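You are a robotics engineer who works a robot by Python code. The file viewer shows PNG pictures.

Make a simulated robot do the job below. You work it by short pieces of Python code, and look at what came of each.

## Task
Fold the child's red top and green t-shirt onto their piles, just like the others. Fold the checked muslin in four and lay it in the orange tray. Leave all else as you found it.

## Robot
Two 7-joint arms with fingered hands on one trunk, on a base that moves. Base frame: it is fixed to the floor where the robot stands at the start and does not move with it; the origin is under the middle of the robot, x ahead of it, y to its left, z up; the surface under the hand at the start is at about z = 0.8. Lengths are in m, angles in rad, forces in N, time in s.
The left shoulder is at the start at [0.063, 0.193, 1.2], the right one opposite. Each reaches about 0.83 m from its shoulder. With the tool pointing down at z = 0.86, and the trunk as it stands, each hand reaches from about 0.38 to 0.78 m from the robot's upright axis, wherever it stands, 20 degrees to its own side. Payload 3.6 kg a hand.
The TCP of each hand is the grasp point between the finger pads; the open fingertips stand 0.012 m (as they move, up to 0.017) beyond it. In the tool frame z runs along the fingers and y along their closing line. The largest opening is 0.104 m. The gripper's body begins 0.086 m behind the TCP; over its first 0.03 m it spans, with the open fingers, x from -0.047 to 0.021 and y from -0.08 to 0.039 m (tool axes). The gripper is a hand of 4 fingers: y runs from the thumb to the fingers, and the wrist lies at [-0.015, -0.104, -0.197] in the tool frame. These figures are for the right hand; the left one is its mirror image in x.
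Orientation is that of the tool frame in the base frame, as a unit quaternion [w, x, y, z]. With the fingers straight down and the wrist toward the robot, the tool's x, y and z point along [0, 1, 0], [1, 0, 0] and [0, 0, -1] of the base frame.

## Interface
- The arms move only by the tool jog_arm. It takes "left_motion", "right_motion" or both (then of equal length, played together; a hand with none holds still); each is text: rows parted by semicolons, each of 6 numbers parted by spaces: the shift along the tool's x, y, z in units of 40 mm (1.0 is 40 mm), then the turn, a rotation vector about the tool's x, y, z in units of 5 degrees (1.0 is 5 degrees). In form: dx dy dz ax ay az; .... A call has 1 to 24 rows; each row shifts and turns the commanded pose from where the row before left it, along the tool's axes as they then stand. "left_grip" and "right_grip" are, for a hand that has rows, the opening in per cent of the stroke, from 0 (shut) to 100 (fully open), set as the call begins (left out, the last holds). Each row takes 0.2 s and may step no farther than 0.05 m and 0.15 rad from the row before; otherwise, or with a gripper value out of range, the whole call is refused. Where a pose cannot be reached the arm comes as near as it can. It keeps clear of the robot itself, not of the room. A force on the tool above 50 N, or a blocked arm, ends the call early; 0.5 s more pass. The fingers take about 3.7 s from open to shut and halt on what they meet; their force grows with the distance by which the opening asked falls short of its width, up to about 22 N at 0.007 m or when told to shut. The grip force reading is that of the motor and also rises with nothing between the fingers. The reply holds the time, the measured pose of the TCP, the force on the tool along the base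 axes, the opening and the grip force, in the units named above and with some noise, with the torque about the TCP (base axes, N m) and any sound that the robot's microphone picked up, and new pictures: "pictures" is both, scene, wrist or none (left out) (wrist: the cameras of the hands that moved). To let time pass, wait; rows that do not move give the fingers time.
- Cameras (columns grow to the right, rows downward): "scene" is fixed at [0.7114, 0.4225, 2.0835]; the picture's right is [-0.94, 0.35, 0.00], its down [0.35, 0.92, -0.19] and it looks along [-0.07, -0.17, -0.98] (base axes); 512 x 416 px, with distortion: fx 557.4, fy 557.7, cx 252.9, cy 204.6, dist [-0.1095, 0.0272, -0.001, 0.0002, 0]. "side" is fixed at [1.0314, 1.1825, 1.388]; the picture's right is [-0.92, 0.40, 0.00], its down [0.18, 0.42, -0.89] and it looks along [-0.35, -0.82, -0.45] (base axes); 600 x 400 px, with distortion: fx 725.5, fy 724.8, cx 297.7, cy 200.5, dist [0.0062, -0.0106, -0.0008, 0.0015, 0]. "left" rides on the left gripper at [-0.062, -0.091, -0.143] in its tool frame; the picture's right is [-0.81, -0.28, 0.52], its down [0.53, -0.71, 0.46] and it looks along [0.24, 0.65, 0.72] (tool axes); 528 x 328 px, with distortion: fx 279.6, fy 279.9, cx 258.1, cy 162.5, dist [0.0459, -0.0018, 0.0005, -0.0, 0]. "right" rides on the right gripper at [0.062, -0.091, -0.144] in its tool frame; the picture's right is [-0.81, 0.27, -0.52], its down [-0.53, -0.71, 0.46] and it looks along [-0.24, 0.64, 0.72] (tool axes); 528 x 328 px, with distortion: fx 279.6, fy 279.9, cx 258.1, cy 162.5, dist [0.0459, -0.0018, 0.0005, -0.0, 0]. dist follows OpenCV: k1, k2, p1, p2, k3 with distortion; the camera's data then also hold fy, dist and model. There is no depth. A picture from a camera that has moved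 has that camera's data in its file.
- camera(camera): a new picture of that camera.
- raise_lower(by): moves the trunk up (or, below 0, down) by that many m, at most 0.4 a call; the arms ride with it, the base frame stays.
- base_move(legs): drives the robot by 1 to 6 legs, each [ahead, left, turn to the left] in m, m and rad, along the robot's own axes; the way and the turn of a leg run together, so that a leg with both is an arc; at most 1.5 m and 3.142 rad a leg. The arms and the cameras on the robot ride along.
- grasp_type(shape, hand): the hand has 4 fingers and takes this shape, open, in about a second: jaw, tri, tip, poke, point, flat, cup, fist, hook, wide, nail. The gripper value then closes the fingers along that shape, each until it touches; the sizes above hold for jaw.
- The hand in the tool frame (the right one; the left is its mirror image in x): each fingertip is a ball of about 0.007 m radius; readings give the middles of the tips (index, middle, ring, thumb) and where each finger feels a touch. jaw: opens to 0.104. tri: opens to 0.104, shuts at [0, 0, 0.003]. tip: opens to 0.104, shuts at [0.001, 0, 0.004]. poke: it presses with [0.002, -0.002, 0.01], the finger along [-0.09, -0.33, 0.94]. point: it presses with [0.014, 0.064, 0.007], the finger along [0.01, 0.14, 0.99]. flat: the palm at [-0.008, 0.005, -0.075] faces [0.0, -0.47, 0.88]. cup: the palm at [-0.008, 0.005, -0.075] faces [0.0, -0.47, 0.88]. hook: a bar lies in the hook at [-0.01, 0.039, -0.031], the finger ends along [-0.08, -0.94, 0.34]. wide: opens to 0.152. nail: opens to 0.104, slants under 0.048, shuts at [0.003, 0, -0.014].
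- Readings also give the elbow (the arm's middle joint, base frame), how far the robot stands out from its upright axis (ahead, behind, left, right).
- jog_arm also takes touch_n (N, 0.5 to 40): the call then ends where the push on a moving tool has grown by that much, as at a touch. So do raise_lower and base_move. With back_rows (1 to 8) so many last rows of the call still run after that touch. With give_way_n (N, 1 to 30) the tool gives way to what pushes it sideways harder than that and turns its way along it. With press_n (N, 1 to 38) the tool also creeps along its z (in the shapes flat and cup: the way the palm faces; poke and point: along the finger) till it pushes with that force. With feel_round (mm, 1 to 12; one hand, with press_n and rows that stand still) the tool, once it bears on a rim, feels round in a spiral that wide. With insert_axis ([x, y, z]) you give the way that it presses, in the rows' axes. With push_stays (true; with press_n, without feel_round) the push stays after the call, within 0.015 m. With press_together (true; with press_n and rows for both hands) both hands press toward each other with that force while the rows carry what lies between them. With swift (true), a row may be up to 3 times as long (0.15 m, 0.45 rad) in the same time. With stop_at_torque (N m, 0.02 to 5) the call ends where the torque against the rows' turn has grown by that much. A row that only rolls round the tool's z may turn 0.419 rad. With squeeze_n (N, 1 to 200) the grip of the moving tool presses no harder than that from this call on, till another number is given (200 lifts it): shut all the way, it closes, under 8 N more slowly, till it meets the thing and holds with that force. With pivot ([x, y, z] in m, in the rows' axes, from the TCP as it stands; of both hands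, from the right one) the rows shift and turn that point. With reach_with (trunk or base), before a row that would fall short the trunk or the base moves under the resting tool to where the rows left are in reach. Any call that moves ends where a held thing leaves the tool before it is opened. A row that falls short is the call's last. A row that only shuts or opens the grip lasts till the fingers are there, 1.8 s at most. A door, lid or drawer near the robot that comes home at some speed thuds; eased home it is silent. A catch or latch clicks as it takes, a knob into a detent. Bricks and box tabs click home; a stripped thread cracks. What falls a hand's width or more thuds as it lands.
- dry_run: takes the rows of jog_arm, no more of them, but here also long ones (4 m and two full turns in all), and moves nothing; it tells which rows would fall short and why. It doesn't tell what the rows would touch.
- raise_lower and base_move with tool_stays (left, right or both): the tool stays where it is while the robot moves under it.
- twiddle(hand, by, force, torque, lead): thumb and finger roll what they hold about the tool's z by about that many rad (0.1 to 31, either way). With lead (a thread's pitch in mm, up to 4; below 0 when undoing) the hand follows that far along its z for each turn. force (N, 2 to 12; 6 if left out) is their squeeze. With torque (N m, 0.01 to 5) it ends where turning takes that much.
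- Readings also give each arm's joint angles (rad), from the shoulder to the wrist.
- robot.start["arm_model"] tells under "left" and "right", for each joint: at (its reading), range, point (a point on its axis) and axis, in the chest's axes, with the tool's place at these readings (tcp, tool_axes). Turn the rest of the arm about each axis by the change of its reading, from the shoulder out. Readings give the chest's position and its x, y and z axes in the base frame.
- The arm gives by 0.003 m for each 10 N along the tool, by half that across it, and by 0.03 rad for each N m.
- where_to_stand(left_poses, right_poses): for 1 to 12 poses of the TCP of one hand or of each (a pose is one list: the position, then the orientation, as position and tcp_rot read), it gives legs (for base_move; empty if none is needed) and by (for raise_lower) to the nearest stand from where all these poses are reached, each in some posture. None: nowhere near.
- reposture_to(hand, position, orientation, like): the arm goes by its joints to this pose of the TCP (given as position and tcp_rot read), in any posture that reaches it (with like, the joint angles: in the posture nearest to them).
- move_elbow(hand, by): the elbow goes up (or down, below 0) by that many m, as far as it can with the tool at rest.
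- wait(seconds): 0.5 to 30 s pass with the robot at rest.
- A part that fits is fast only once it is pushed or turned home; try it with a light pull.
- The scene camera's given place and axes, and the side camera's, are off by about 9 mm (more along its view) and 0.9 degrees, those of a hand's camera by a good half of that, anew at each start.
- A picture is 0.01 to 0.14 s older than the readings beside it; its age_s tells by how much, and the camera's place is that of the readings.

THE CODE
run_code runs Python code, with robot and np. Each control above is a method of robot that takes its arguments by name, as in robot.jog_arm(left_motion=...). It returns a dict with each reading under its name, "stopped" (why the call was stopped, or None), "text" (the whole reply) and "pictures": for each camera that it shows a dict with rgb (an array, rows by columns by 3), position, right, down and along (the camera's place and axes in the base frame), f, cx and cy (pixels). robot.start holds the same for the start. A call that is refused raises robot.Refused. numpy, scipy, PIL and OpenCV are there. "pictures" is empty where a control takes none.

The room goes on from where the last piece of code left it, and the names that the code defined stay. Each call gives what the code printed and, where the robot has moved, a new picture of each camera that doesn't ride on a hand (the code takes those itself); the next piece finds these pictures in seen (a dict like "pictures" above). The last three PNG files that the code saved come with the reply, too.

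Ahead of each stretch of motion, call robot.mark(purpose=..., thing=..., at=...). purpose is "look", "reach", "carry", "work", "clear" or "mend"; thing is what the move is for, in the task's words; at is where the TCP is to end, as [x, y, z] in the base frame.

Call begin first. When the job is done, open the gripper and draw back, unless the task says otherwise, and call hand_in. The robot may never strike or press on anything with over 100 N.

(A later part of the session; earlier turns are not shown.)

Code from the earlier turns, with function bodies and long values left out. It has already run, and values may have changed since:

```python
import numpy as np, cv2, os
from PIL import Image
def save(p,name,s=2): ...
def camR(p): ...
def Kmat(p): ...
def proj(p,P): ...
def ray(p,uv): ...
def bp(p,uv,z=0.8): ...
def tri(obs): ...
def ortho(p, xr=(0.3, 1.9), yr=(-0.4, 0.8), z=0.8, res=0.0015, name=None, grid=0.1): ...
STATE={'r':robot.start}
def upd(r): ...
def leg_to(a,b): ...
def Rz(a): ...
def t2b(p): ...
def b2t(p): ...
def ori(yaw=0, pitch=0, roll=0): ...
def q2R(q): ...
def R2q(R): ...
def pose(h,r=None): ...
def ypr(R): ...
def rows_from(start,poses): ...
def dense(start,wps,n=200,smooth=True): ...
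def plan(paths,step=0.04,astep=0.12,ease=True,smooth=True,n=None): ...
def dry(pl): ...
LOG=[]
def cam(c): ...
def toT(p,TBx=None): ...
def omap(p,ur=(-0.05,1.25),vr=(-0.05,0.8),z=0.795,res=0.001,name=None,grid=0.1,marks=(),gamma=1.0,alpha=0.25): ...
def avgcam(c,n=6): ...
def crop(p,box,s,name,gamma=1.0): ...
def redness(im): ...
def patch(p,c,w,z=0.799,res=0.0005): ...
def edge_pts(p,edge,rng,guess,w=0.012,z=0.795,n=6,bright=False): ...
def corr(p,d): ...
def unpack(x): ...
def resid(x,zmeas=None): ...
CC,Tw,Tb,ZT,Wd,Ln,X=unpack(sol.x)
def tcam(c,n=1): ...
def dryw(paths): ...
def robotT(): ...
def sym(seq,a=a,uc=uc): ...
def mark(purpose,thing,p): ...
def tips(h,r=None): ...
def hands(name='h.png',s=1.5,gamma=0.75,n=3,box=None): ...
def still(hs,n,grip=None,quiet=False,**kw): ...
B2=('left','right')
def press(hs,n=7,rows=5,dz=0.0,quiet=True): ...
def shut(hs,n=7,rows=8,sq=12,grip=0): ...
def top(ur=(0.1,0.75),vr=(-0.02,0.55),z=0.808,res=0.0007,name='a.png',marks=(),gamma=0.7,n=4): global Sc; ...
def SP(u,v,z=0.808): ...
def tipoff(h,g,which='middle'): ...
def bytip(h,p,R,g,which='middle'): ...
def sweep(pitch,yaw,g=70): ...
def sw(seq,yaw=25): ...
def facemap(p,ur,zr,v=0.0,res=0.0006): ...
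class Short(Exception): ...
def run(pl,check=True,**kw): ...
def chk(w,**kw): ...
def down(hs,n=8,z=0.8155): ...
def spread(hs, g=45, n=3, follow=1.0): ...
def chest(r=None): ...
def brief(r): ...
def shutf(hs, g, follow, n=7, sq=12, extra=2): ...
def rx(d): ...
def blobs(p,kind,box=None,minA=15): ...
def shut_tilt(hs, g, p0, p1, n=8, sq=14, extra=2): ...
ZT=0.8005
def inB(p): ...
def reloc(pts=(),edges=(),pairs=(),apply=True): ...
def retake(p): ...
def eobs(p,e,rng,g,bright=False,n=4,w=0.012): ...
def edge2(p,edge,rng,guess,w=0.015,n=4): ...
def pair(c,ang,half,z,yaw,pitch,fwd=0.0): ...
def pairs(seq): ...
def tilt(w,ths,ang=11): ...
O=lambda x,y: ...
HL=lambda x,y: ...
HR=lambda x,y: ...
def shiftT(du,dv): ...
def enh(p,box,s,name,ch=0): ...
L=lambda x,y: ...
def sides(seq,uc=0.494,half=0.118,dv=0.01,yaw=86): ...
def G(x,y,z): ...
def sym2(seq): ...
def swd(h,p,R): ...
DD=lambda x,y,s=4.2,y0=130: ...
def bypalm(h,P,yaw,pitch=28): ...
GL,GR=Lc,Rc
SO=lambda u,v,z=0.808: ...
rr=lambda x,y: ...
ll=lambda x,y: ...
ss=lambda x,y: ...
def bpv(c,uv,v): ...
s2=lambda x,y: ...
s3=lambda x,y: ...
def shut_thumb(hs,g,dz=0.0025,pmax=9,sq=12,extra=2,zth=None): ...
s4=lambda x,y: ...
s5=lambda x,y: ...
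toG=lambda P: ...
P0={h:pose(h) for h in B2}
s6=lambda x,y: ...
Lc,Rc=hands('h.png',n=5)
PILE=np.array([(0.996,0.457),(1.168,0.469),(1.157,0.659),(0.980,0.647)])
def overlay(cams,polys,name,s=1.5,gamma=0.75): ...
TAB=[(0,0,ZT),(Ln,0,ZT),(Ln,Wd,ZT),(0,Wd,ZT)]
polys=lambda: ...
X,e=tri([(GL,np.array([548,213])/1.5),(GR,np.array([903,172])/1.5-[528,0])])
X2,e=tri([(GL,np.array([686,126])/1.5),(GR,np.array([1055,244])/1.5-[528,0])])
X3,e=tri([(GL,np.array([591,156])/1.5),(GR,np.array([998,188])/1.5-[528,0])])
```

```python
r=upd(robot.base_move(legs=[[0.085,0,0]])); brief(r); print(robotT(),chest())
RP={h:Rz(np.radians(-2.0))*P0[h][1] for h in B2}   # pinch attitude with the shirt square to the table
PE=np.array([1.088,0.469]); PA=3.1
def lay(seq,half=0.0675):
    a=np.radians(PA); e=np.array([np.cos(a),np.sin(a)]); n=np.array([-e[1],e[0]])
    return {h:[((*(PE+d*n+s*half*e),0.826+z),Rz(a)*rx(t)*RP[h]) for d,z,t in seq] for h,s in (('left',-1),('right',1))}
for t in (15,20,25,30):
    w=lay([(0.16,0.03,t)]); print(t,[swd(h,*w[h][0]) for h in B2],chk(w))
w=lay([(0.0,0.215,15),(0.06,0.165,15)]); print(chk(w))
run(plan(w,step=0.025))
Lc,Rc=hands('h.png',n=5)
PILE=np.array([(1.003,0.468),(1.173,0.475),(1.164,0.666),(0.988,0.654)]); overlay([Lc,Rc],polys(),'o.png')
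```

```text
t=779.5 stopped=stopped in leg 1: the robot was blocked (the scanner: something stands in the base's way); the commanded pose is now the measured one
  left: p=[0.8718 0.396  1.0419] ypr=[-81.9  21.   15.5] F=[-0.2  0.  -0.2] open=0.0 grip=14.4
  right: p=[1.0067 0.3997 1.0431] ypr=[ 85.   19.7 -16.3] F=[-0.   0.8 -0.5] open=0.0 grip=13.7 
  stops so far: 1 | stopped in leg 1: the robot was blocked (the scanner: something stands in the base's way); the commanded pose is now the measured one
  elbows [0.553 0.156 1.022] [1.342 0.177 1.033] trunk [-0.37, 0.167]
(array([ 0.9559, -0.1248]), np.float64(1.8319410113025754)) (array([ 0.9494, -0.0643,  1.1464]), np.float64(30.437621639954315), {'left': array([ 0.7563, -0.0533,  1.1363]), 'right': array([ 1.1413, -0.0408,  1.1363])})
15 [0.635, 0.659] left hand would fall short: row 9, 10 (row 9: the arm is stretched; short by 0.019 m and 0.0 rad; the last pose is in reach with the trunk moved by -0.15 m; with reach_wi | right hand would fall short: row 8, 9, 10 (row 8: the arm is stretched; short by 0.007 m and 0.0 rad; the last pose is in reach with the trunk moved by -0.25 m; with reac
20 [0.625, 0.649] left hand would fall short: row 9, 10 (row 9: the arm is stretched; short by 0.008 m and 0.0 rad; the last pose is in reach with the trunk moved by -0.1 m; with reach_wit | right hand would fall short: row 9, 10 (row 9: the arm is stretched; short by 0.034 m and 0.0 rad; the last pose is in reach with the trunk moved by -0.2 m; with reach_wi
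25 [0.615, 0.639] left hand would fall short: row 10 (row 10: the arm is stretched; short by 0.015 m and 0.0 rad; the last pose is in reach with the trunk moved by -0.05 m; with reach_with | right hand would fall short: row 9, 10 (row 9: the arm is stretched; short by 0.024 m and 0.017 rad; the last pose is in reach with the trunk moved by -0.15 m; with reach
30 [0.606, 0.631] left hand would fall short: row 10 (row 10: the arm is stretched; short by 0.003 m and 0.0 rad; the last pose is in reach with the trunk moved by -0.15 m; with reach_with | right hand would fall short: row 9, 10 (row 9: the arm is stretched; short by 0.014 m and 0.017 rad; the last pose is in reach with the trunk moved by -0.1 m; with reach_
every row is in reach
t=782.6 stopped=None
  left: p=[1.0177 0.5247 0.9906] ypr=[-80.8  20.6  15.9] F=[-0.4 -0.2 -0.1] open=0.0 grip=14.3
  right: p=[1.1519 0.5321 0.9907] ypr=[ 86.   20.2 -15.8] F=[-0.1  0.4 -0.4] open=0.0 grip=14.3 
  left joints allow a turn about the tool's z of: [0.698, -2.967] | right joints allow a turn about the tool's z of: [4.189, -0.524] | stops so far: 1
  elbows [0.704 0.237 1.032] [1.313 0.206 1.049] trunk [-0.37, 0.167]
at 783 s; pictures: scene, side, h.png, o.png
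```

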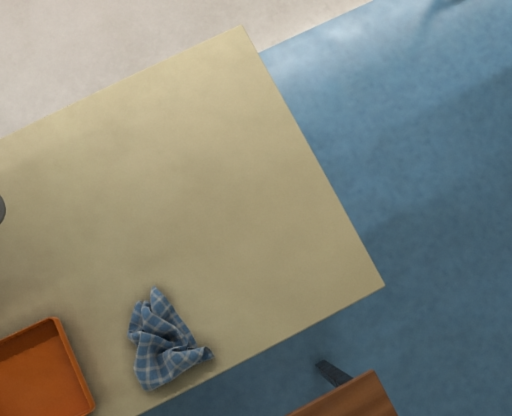

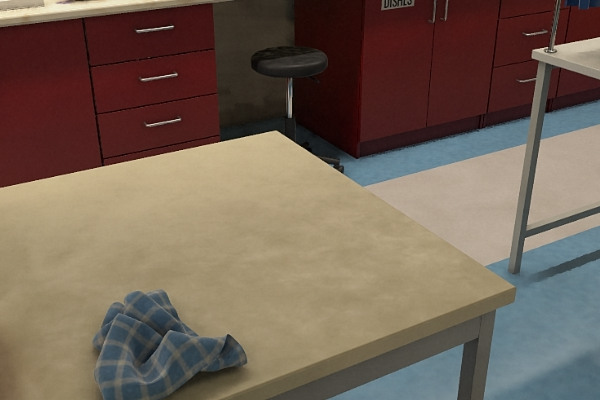

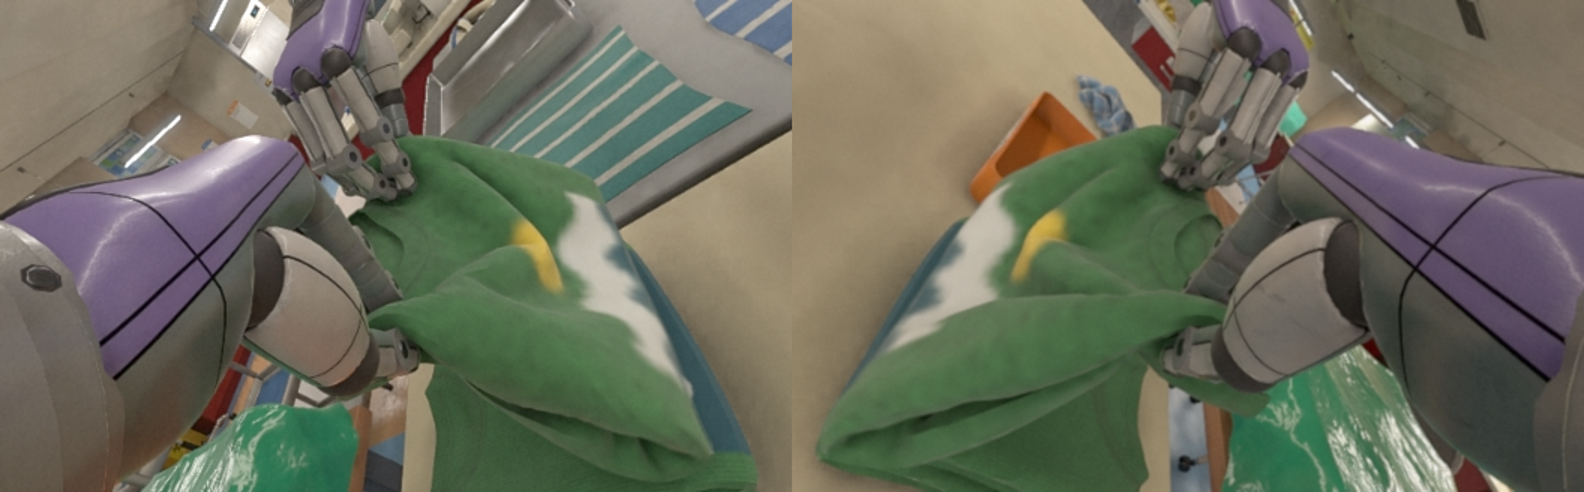

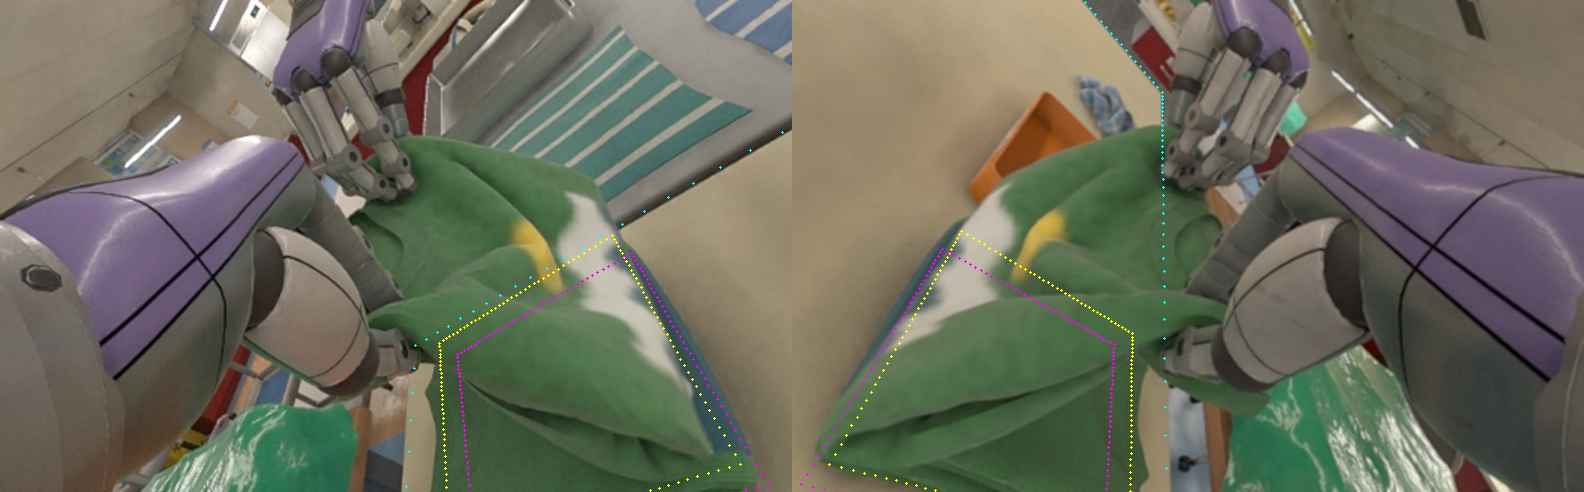

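```python
import inspect
print(pose('left'), pose('right'))
print(robotT())
```

```text
(array([1.0177, 0.5247, 0.9906]), Rotation.from_matrix(array([[-0.2495,  0.9238,  0.2904],
                            [ 0.9338,  0.1501,  0.3249],
                            [ 0.2566,  0.3523, -0.9   ]]))) (array([1.1519, 0.5321, 0.9907]), Rotation.from_matrix(array([[-0.1614, -0.9362, -0.3121],
                            [-0.9534,  0.0663,  0.2943],
                            [-0.2549,  0.345 , -0.9033]])))
(array([ 0.9559, -0.1249]), np.float64(1.8319410113025754))
at 783 s; pictures: none, as the robot has not moved
```

```python
for seq in ([(0.066,0.122,15),(0.096,0.11,18),(0.128,0.088,22),(0.150,0.062,27),(0.158,0.03,30)],
            [(0.066,0.122,15),(0.096,0.11,20),(0.128,0.088,28),(0.150,0.062,35),(0.158,0.03,40)]):
    w=lay(seq)
    for h in w: print(h,[swd(h,p,R) for p,R in w[h]], [np.round(np.array(p)+R.apply([-0.015*(1 if h=='right' else -1),-0.104,-0.197]),3).tolist() for p,R in w[h]][-1])
    print(dry(plan(w,step=0.02)))
print(chest()); print(STATE['r']['text'])
```

```text
left [0.531, 0.554, 0.579, 0.595, 0.605] [0.857, 0.522, 0.981]
right [0.558, 0.58, 0.605, 0.62, 0.629] [1.311, 0.545, 0.981]
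right hand would fall short: row 7, 8, 9, 10 (row 7: the arm is stretched; short by 0.005 m and 0.0 rad; the last pose is in reach with the trunk moved by -0.1 m; with reach_with the robot looks for a place from which the rows are in reach)
left fingertips at the last pose, as now bent (base frame): [[1.307, 0.563, 0.853], [1.301, 0.574, 0.86], [1.289, 0.583, 0.87], [1.289, 0.562, 0.85]]
right fingertips at the last pose, as now bent (base frame): [[1.424, 0.6, 0.853], [1.424, 0.612, 0.861], [1.429, 0.625, 0.871], [1.44, 0.607, 0.849]]
left [0.531, 0.55, 0.567, 0.581, 0.591] [0.858, 0.502, 0.963]
right [0.558, 0.576, 0.593, 0.607, 0.615] [1.312, 0.524, 0.963]
right hand would fall short: row 9, 10 (row 9: the arm is stretched; short by 0.014 m and 0.052 rad; the last pose is in reach with the trunk moved by -0.05 m; with reach_with the robot looks for a place from which the rows are in reach)
left fingertips at the last pose, as now bent (base frame): [[1.306, 0.564, 0.853], [1.302, 0.573, 0.862], [1.29, 0.58, 0.873], [1.289, 0.563, 0.85]]
right fingertips at the last pose, as now bent (base frame): [[1.424, 0.6, 0.854], [1.424, 0.611, 0.863], [1.429, 0.622, 0.874], [1.44, 0.609, 0.85]]
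(array([ 0.9494, -0.0644,  1.1465]), np.float64(30.437621639954315), {'left': array([ 0.7563, -0.0534,  1.1364]), 'right': array([ 1.1413, -0.0409,  1.1364])})
time: 782.6
left_position: [1.3311, 0.4674, 0.9906]
left_tcp_rot: [-0.016, 0.516, 0.827, 0.223]
left_contact_force: [-0.3, -0.3, -0.1]
left_ft_torque: [0.04, -0.01, -0.02]
left_opening: 0.0
left_grip_force: 14.3
left_shape: jaw
left_fingertips: [[-0.0028, 0.0044, 0.0045], [0.0101, 0.0049, 0.0037], [0.0285, 0.0006, 0.0003], [0.0013, -0.013, 0.003]]
left_joint angles: [1.695, 0.204, -0.815, 1.239, 1.368, -1.052, -0.778]
left_elbow: [1.096, 0.113, 1.032]
right_position: [1.4596, 0.5069, 0.9907]
right_tcp_rot: [0.046, 0.731, -0.646, -0.215]
right_contact_force: [-0.2, 0.4, -0.4]
right_ft_torque: [-0.03, 0.0, 0.07]
right_opening: 0.0
right_grip_force: 14.3
right_shape: jaw
right_fingertips: [[0.0017, 0.0053, 0.005], [-0.0117, 0.0047, 0.0039], [-0.0275, 0.0013, -0.0007], [-0.0031, -0.0127, 0.0043]]
right_joint angles: [1.658, 0.665, -0.559, 1.035, 1.777, -1.445, -1.34]
right_elbow: [1.695, 0.229, 1.049]
left joints allow a turn about the tool's z of: [0.698, -2.967]
right joints allow a turn about the tool's z of: [4.189, -0.524]
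trunk travel left (down, up): [-0.37, 0.167]
robot x, y, heading: [1.4276, -0.178, 1.846]
stands out: [0.69, 0.27, 0.31, 0.47]
chest position: [1.4067, -0.1208, 1.1465]
chest axes: [[-0.2347, 0.8297, -0.5066], [-0.9622, -0.2722, 0.0], [-0.1379, 0.4874, 0.8622]]
stops so far: 1
at 783 s; pictures: scene, side
```

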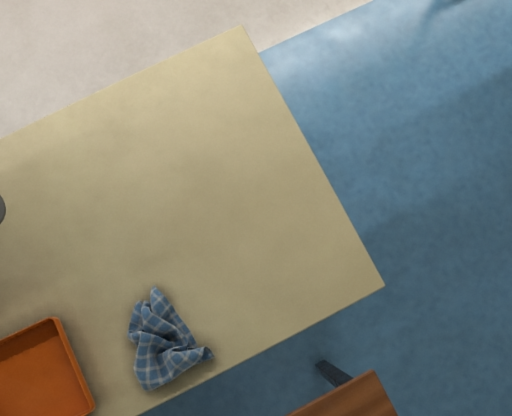

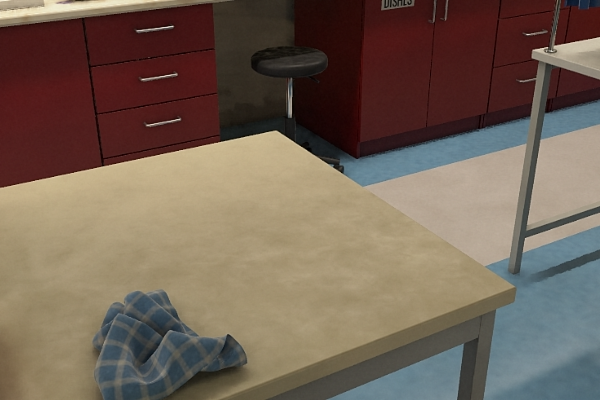

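```python
Lc,Rc=hands('h.png',s=1.8)
for k in ('left','right'): print(k, np.round(b2t(STATE['r'][k+'_elbow']),3))
print(np.round(Lc['position'],3),np.round(Rc['position'],3))
```

```text
left [0.704 0.237 1.032]
right [1.313 0.206 1.049]
[0.903 0.405 1.078] [1.273 0.422 1.071]
at 783 s; pictures: h.png
```

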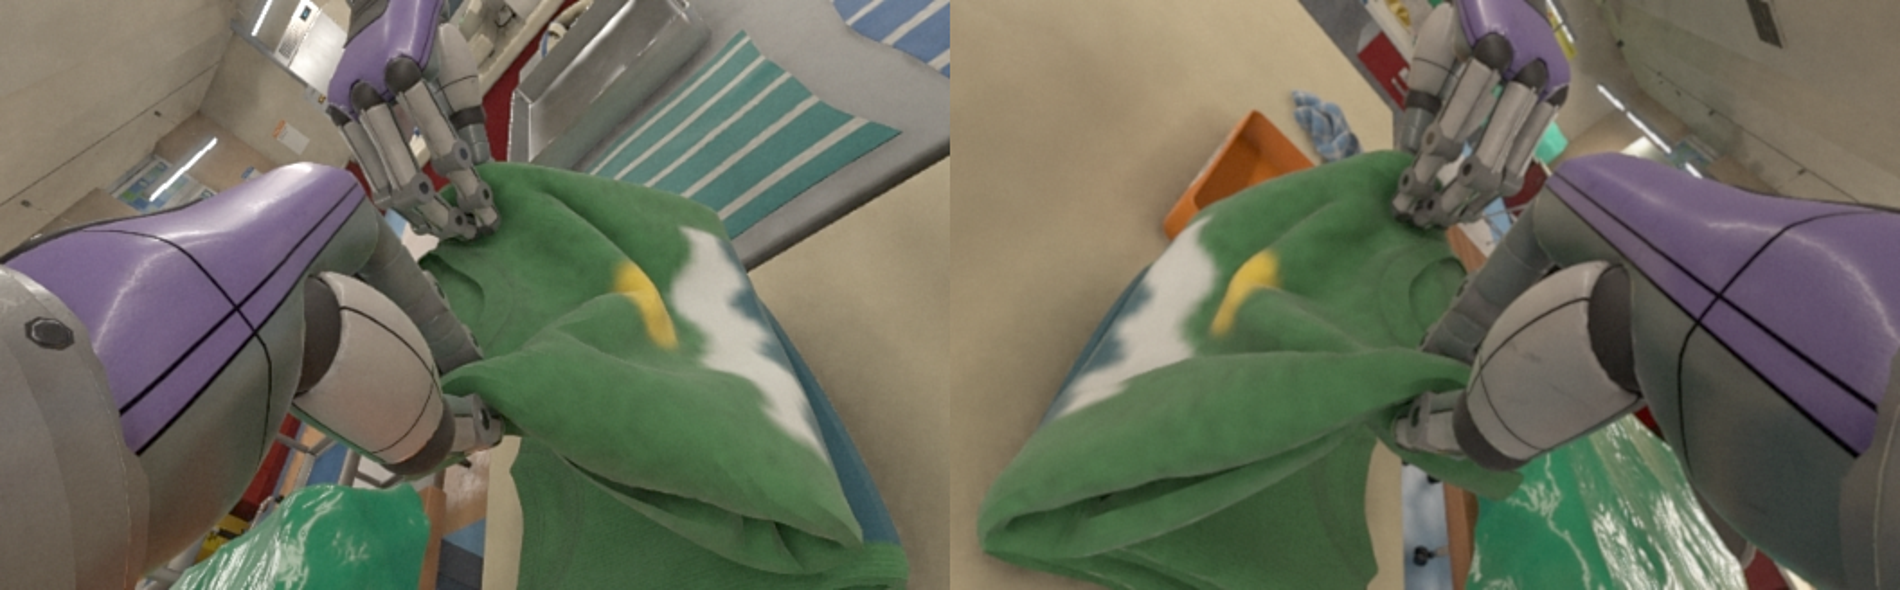

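```python
for nm,uv in dict(boxNL=(515,95),boxNLb=(520,160),boxbot1=(590,160),boxbot2=(710,30),rimR=(665,0),towelA=(745,30),towelB=(900,130),towelC=(725,230),edge1=(745,265),edge2=(948,140)).items():
    q=np.array(uv)/1.8
    print(nm,[np.round(bp(Lc,q,z),3).tolist() for z in (0.75,0.8,0.85,0.9,0.95)])
enh(Lc,(260,0,528,170),4,'a.png')
```

```text
boxNL [[2.335, 0.811, 0.75], [2.117, 0.749, 0.8], [1.898, 0.687, 0.85], [1.68, 0.625, 0.9], [1.461, 0.563, 0.95]]
boxNLb [[1.895, 0.777, 0.75], [1.744, 0.72, 0.8], [1.592, 0.663, 0.85], [1.441, 0.607, 0.9], [1.29, 0.55, 0.95]]
boxbot1 [[1.652, 0.612, 0.75], [1.537, 0.581, 0.8], [1.423, 0.549, 0.85], [1.309, 0.517, 0.9], [1.195, 0.486, 0.95]]
boxbot2 [[1.715, 0.392, 0.75], [1.591, 0.394, 0.8], [1.467, 0.396, 0.85], [1.343, 0.398, 0.9], [1.22, 0.4, 0.95]]
rimR [[1.964, 0.411, 0.75], [1.802, 0.41, 0.8], [1.64, 0.409, 0.85], [1.478, 0.408, 0.9], [1.317, 0.407, 0.95]]
towelA [[1.636, 0.367, 0.75], [1.524, 0.373, 0.8], [1.412, 0.378, 0.85], [1.301, 0.384, 0.9], [1.189, 0.39, 0.95]]
towelB [[1.309, 0.35, 0.75], [1.247, 0.359, 0.8], [1.185, 0.367, 0.85], [1.123, 0.375, 0.9], [1.061, 0.384, 0.95]]
towelC [[1.322, 0.485, 0.75], [1.258, 0.473, 0.8], [1.194, 0.461, 0.85], [1.13, 0.448, 0.9], [1.066, 0.436, 0.95]]
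edge1 [[1.267, 0.483, 0.75], [1.212, 0.471, 0.8], [1.156, 0.459, 0.85], [1.1, 0.448, 0.9], [1.045, 0.436, 0.95]]
edge2 [[1.273, 0.339, 0.75], [1.217, 0.349, 0.8], [1.16, 0.359, 0.85], [1.104, 0.369, 0.9], [1.047, 0.379, 0.95]]
at 783 s; pictures: a.png
```

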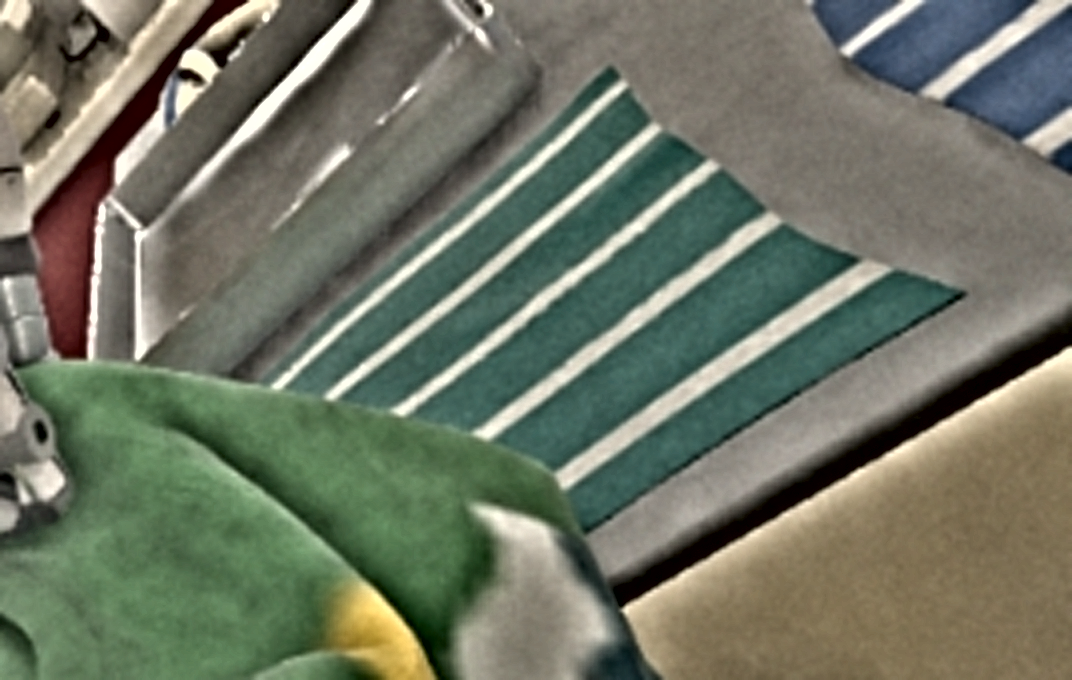

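```python
mark('carry','green t-shirt',(1.08,0.63,0.856))
r=upd(robot.raise_lower(by=-0.09,tool_stays='both')); LOG.append(r['text']); brief(r); print(r['stopped']); print(chest(),robotT())
seq=[(0.066,0.122,15),(0.096,0.11,18),(0.128,0.088,22),(0.150,0.062,26),(0.158,0.03,28)]
w=lay(seq)
for h in w: print(h,[swd(h,p,R) for p,R in w[h]])
print(chk(w,step=0.02))
Lc,Rc=hands('h.png',s=1.8)
```

```text
t=785.5 stopped=None
  left: p=[1.0172 0.5252 0.9915] ypr=[-80.8  20.6  15.9] F=[-0.3 -0.  -0.2] open=0.0 grip=14.2
  right: p=[1.1523 0.5319 0.9919] ypr=[ 86.   20.2 -15.8] F=[ 0.1  0.4 -0.2] open=0.0 grip=14.0 
  stops so far: 1
  elbows [0.703 0.263 0.991] [1.32  0.226 1.003] trunk [-0.28, 0.257]
None
(array([ 0.949 , -0.0494,  1.0638]), np.float64(35.211758344616634), {'left': array([ 0.7559, -0.0393,  1.0523]), 'right': array([ 1.1409, -0.0268,  1.0523])}) (array([ 0.9559, -0.1249]), np.float64(1.8319410113025754))
left [0.517, 0.538, 0.559, 0.572, 0.579]
right [0.545, 0.565, 0.585, 0.598, 0.604]
every row is in reach
at 786 s; pictures: scene, side, h.png
```

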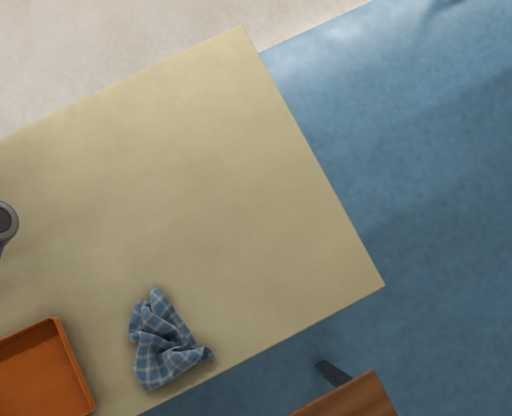

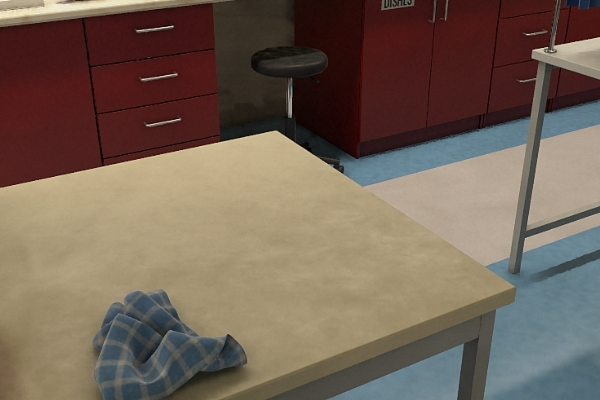

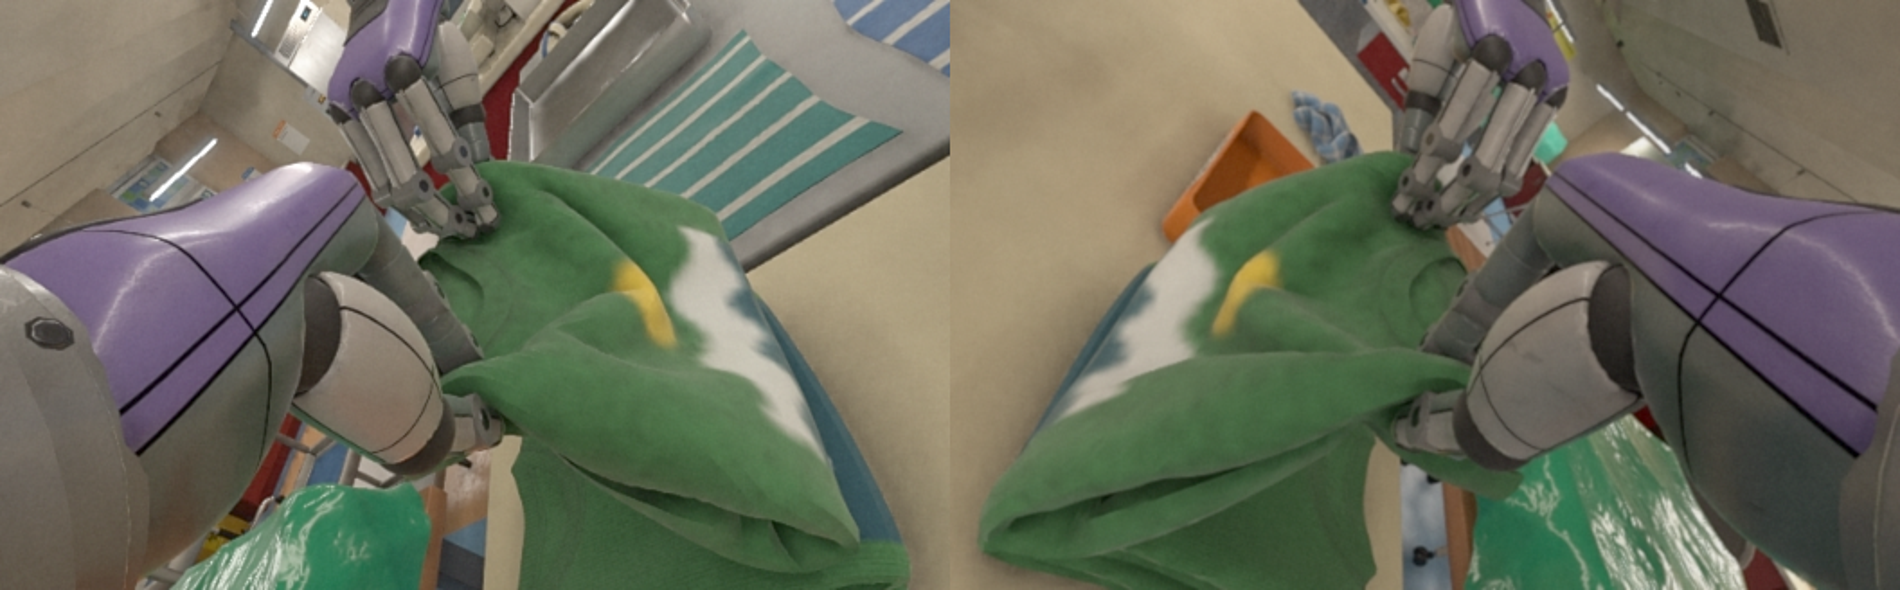

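```python
w=lay([(0.059,0.124,15),(0.088,0.108,18)])
r=run(plan(w,step=0.015))
Lc,Rc=hands('h.png',s=1.8)
PL=[(np.c_[np.array(PILE),np.full(4,0.826)],(255,255,0))]
overlay([Lc,Rc],PL,'a.png',s=1.8)
```

```text
t=787.8 stopped=None
  left: p=[1.0166 0.5533 0.9332] ypr=[-81.9  20.9  18.9] F=[-0.3  0.1 -0.2] open=0.0 grip=13.7
  right: p=[1.1504 0.5608 0.9333] ypr=[ 87.2  20.9 -18.7] F=[ 0.4  0.4 -0.4] open=0.0 grip=14.2 
  left joints allow a turn about the tool's z of: [0.698, -2.793] | right joints allow a turn about the tool's z of: [4.014, -0.524] | stops so far: 1
  elbows [0.711 0.258 0.963] [1.305 0.23  0.981] trunk [-0.28, 0.257]
at 788 s; pictures: scene, side, h.png, a.png
```

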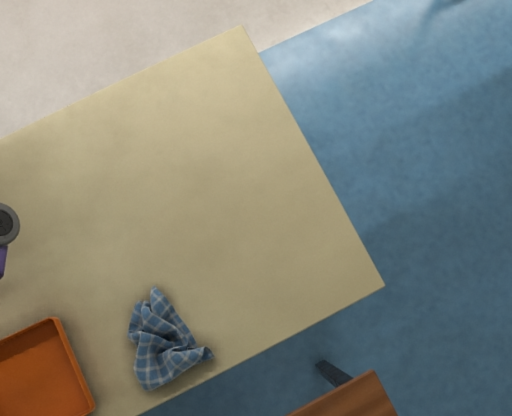

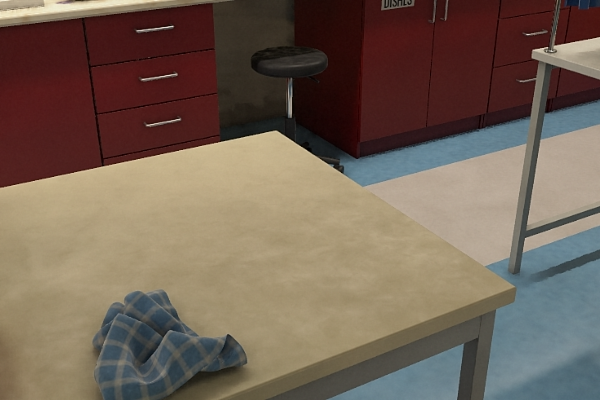

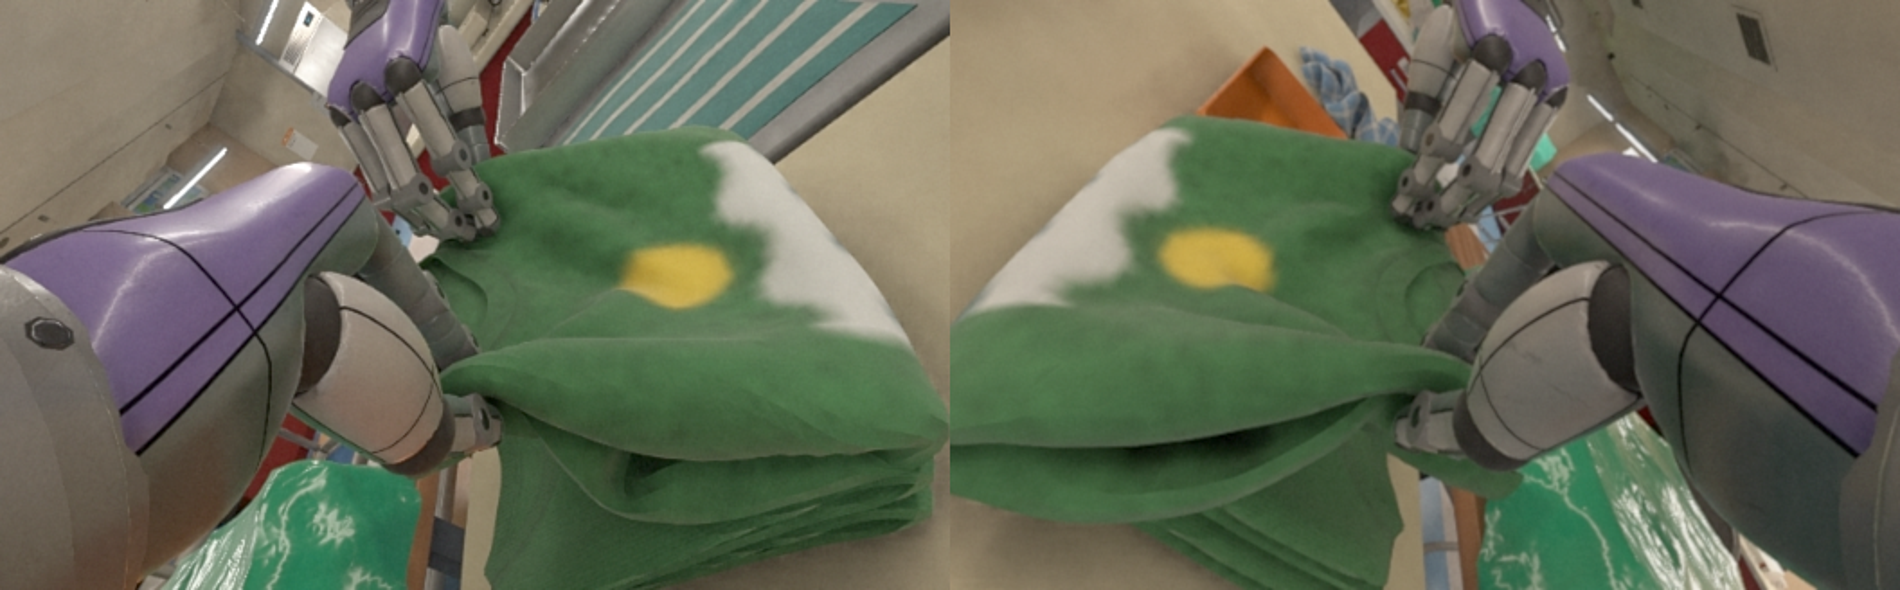

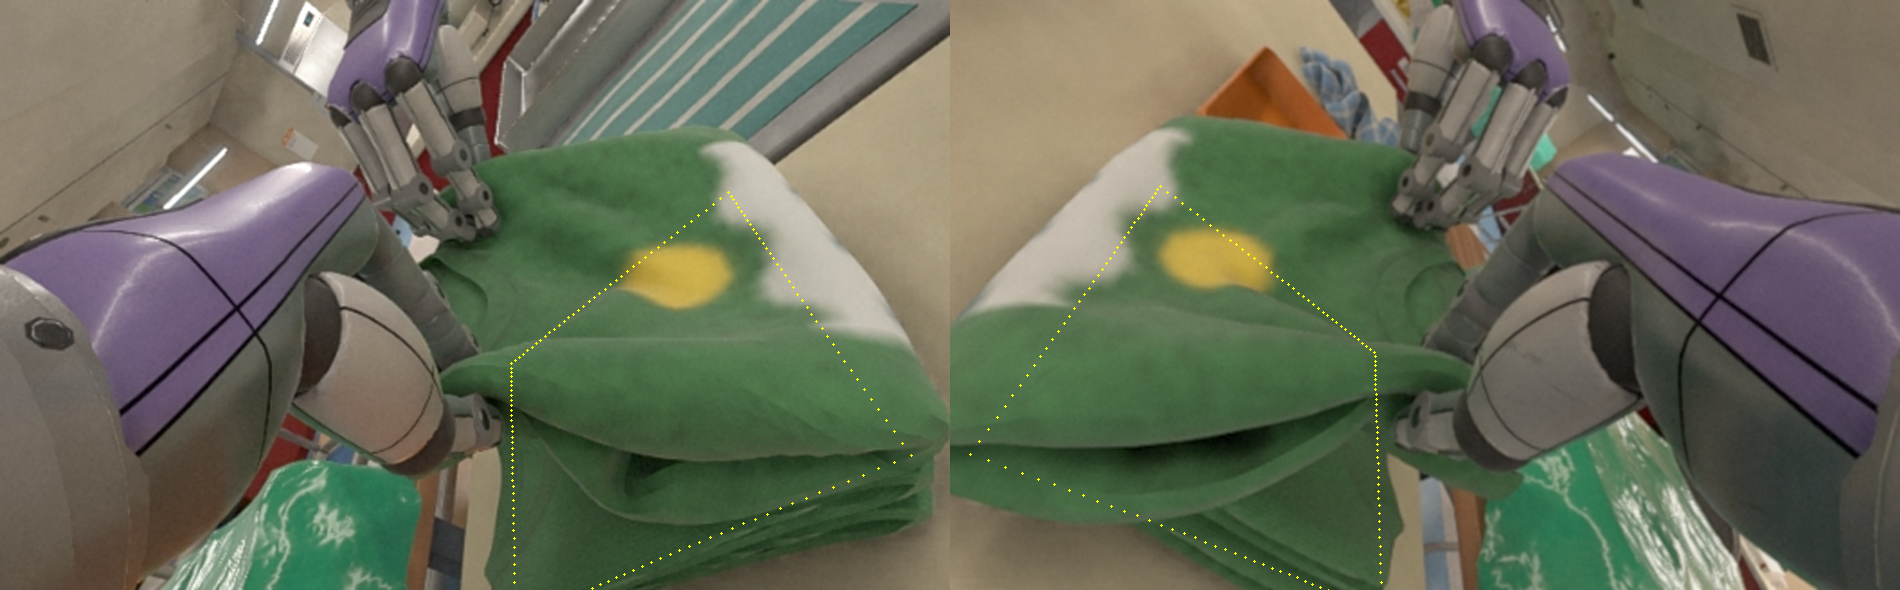

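```python
w=lay([(0.122,0.086,22),(0.145,0.060,26),(0.153,0.036,28)])
r=run(plan(w,step=0.015))
Lc,Rc=hands('h.png',s=1.8)
overlay([Lc,Rc],PL,'a.png',s=1.8)
print(tips('left'),tips('right'))
```

```text
t=792.8 stopped=None
  left: p=[1.0111 0.6182 0.8617] ypr=[-85.5  21.3  29.6] F=[-0.8 -0.5  1.1] open=0.0 grip=14.4
  right: p=[1.1475 0.6252 0.8631] ypr=[ 90.6  21.5 -29.6] F=[1.6 0.  2.6] open=0.0 grip=14.0 
  left joints allow a turn about the tool's z of: [0.349, -2.618] | right joints allow a turn about the tool's z of: [0.873, 0.0] | stops so far: 1
  elbows [0.748 0.256 0.948] [1.25  0.261 0.99 ] trunk [-0.28, 0.257]
[[1.0171 0.6184 0.8584]
 [1.0141 0.6291 0.8651]
 [1.0047 0.6427 0.8748]
 [0.9995 0.6199 0.8551]] [[1.1406 0.6261 0.8602]
 [1.1432 0.6377 0.8659]
 [1.1512 0.6488 0.8768]
 [1.1584 0.6302 0.8564]]
at 793 s; pictures: scene, side, h.png, a.png
```

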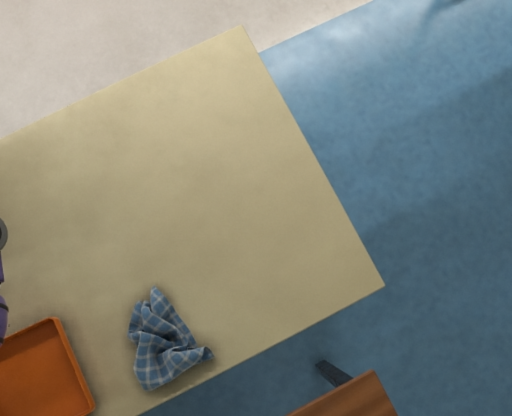

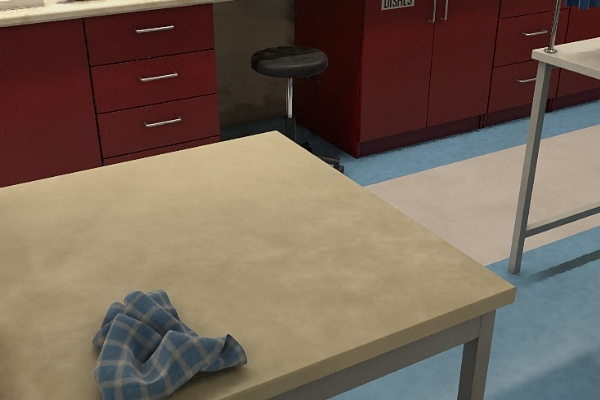

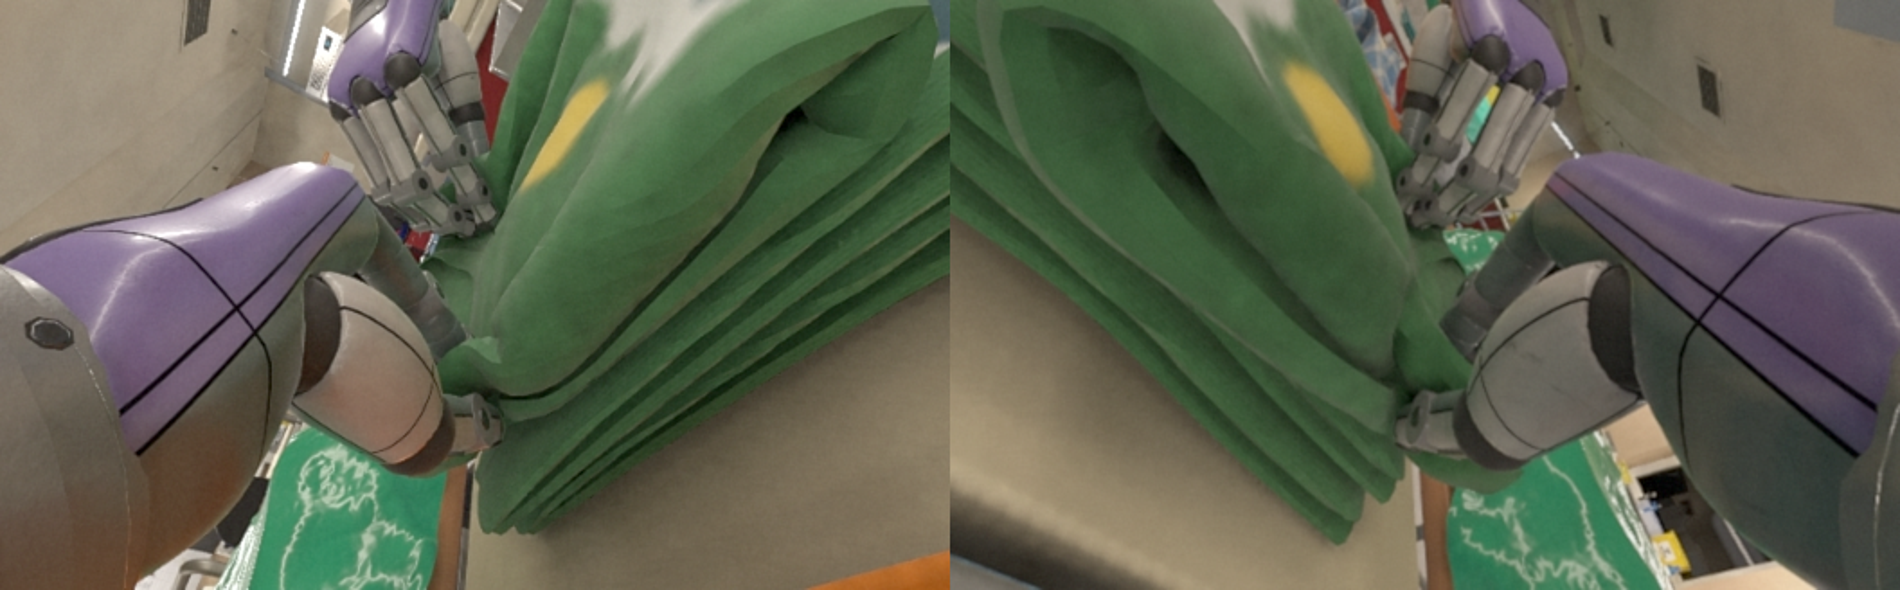

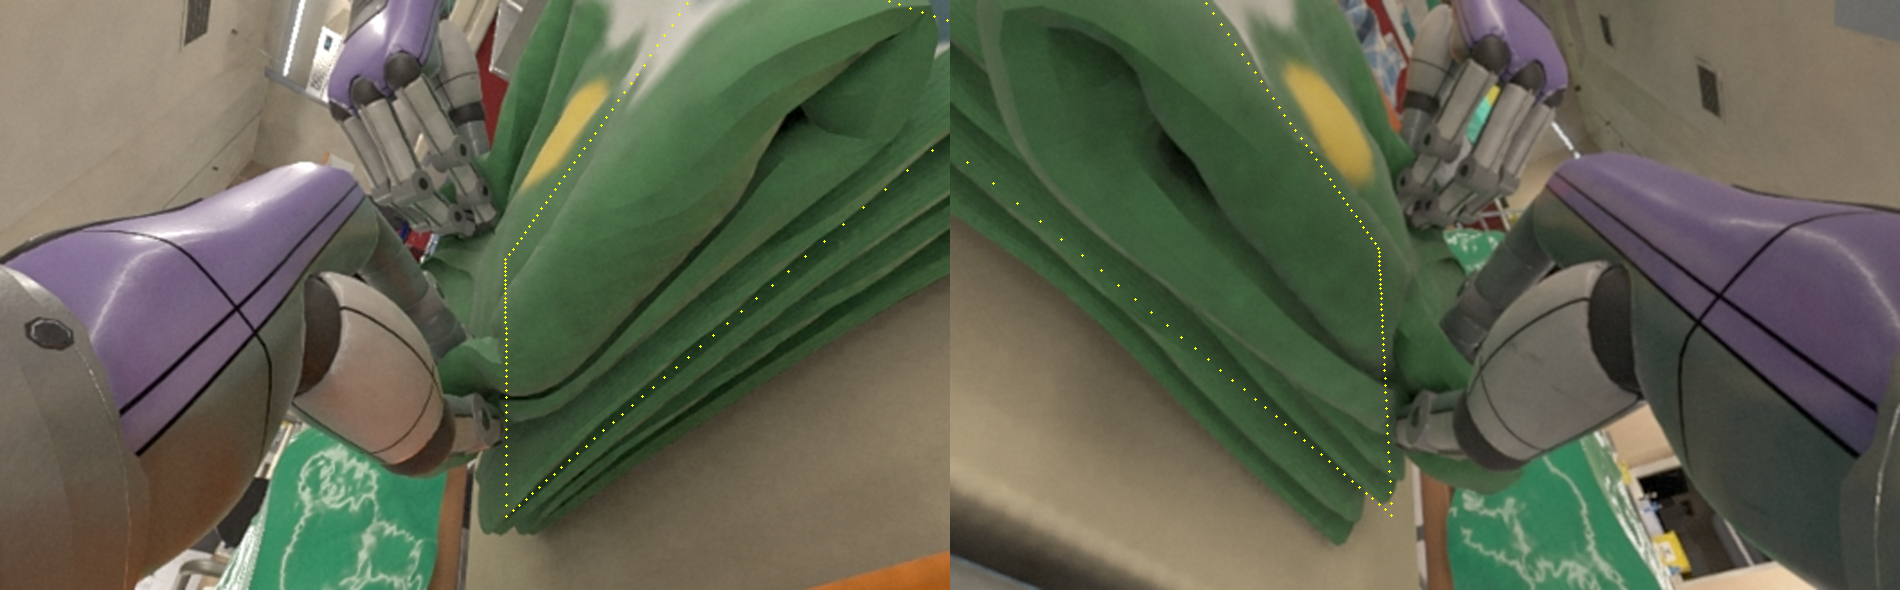

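```python
mark('clear','green t-shirt',(1.08,0.6,0.97))
w=lay([(0.155,0.040,28)],half=0.0675+0.017)
r=run(plan(w,n=7,ease=False),grip={'left':38,'right':38},hold=1)
Lc,Rc=hands('h.png',s=1.8)
print(tips('left'),tips('right'))
```

```text
t=795.2 stopped=None
  left: p=[0.995  0.6202 0.8654] ypr=[-85.5  21.3  29.6] F=[-0.6 -0.2 -0.2] open=0.04 grip=0.2
  right: p=[1.1595 0.6256 0.8648] ypr=[ 91.2  21.5 -29.6] F=[0.9 0.1 0.1] open=0.0389 grip=0.1 
  left joints allow a turn about the tool's z of: [0.349, -2.793] | right joints allow a turn about the tool's z of: [0.873, 0.0] | stops so far: 1
  elbows [0.738 0.257 0.946] [1.245 0.267 1.009] trunk [-0.277, 0.259]
[[1.0229 0.6194 0.8697]
 [1.0187 0.6337 0.8776]
 [1.0132 0.6469 0.8879]
 [0.9709 0.6203 0.8535]] [[1.1323 0.6212 0.868 ]
 [1.1348 0.6366 0.8774]
 [1.1385 0.6488 0.8877]
 [1.1846 0.6279 0.8519]]
at 795 s; pictures: scene, side, h.png
```

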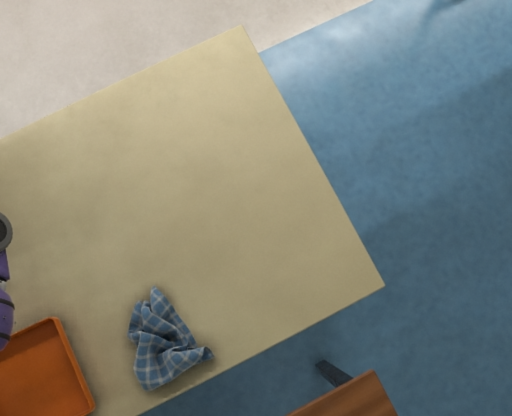

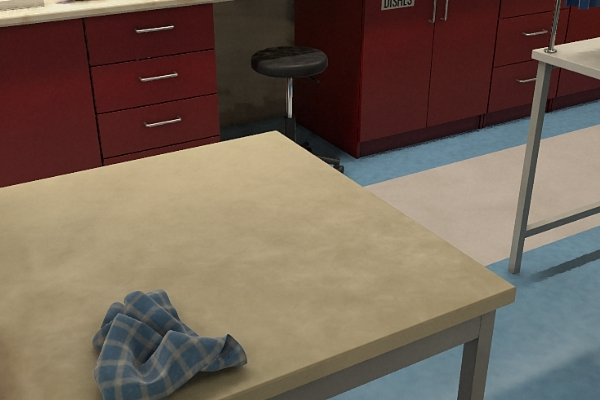

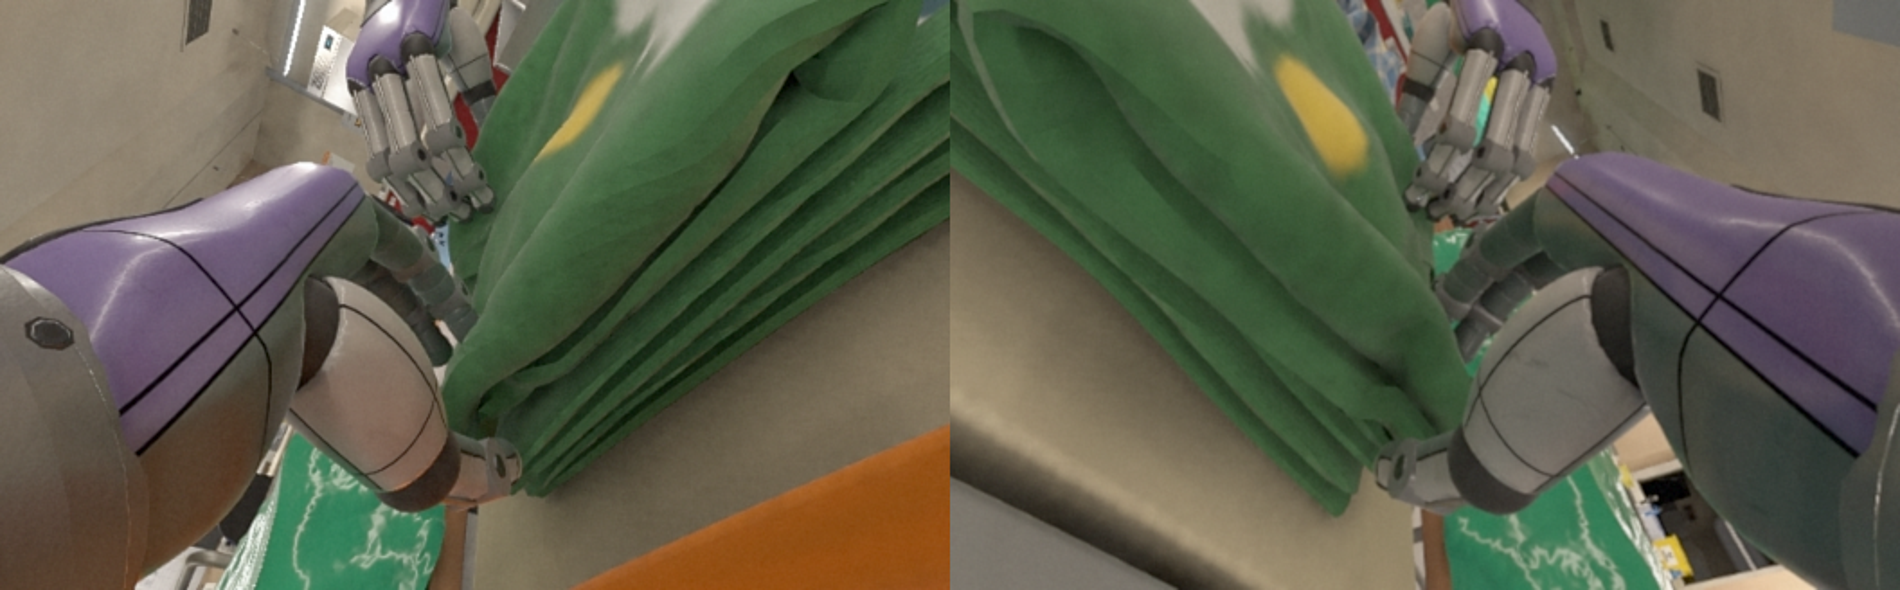

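```python
w1=lay([(0.153,0.075,27)],half=0.0675+0.027)
w={'left':w1['left']+[((0.97,0.50,1.02),ori(-55,5))],'right':w1['right']+[((1.19,0.51,1.02),ori(60,5))]}
print(chk(w))
mark('clear','green t-shirt',(1.08,0.5,1.02))
r=run(plan(w,step=0.03))
Lc,Rc=hands('h.png',s=1.8)
```

```text
right hand would fall short: row 2 (row 2: the arm is stretched; short by 0.011 m and 0.017 rad; another posture of the arm reaches the last pose; with reach_with the rob
Traceback (most recent call last):
  File "code259", line 5, in <module>
    r=run(plan(w,step=0.03))
  File "code32", line 7, in run
    if 'fall short' in t: raise Short('\n'.join(l for l in t.split('\n') if 'fingertips at' not in l))
                          ^^^^^^^^^^^^^^^^^^^^^^^^^^^^^^^^^^^^^^^^^^^^^^^^^^^^^^^^^^^^^^^^^^^^^^^^^^^^
Short: right hand would fall short: row 2 (row 2: the arm is stretched; short by 0.019 m and 0.017 rad; another posture of the arm reaches the last pose; with reach_with the robot looks for a place from which the rows are in reach)
at 795 s; pictures: scene, side
```

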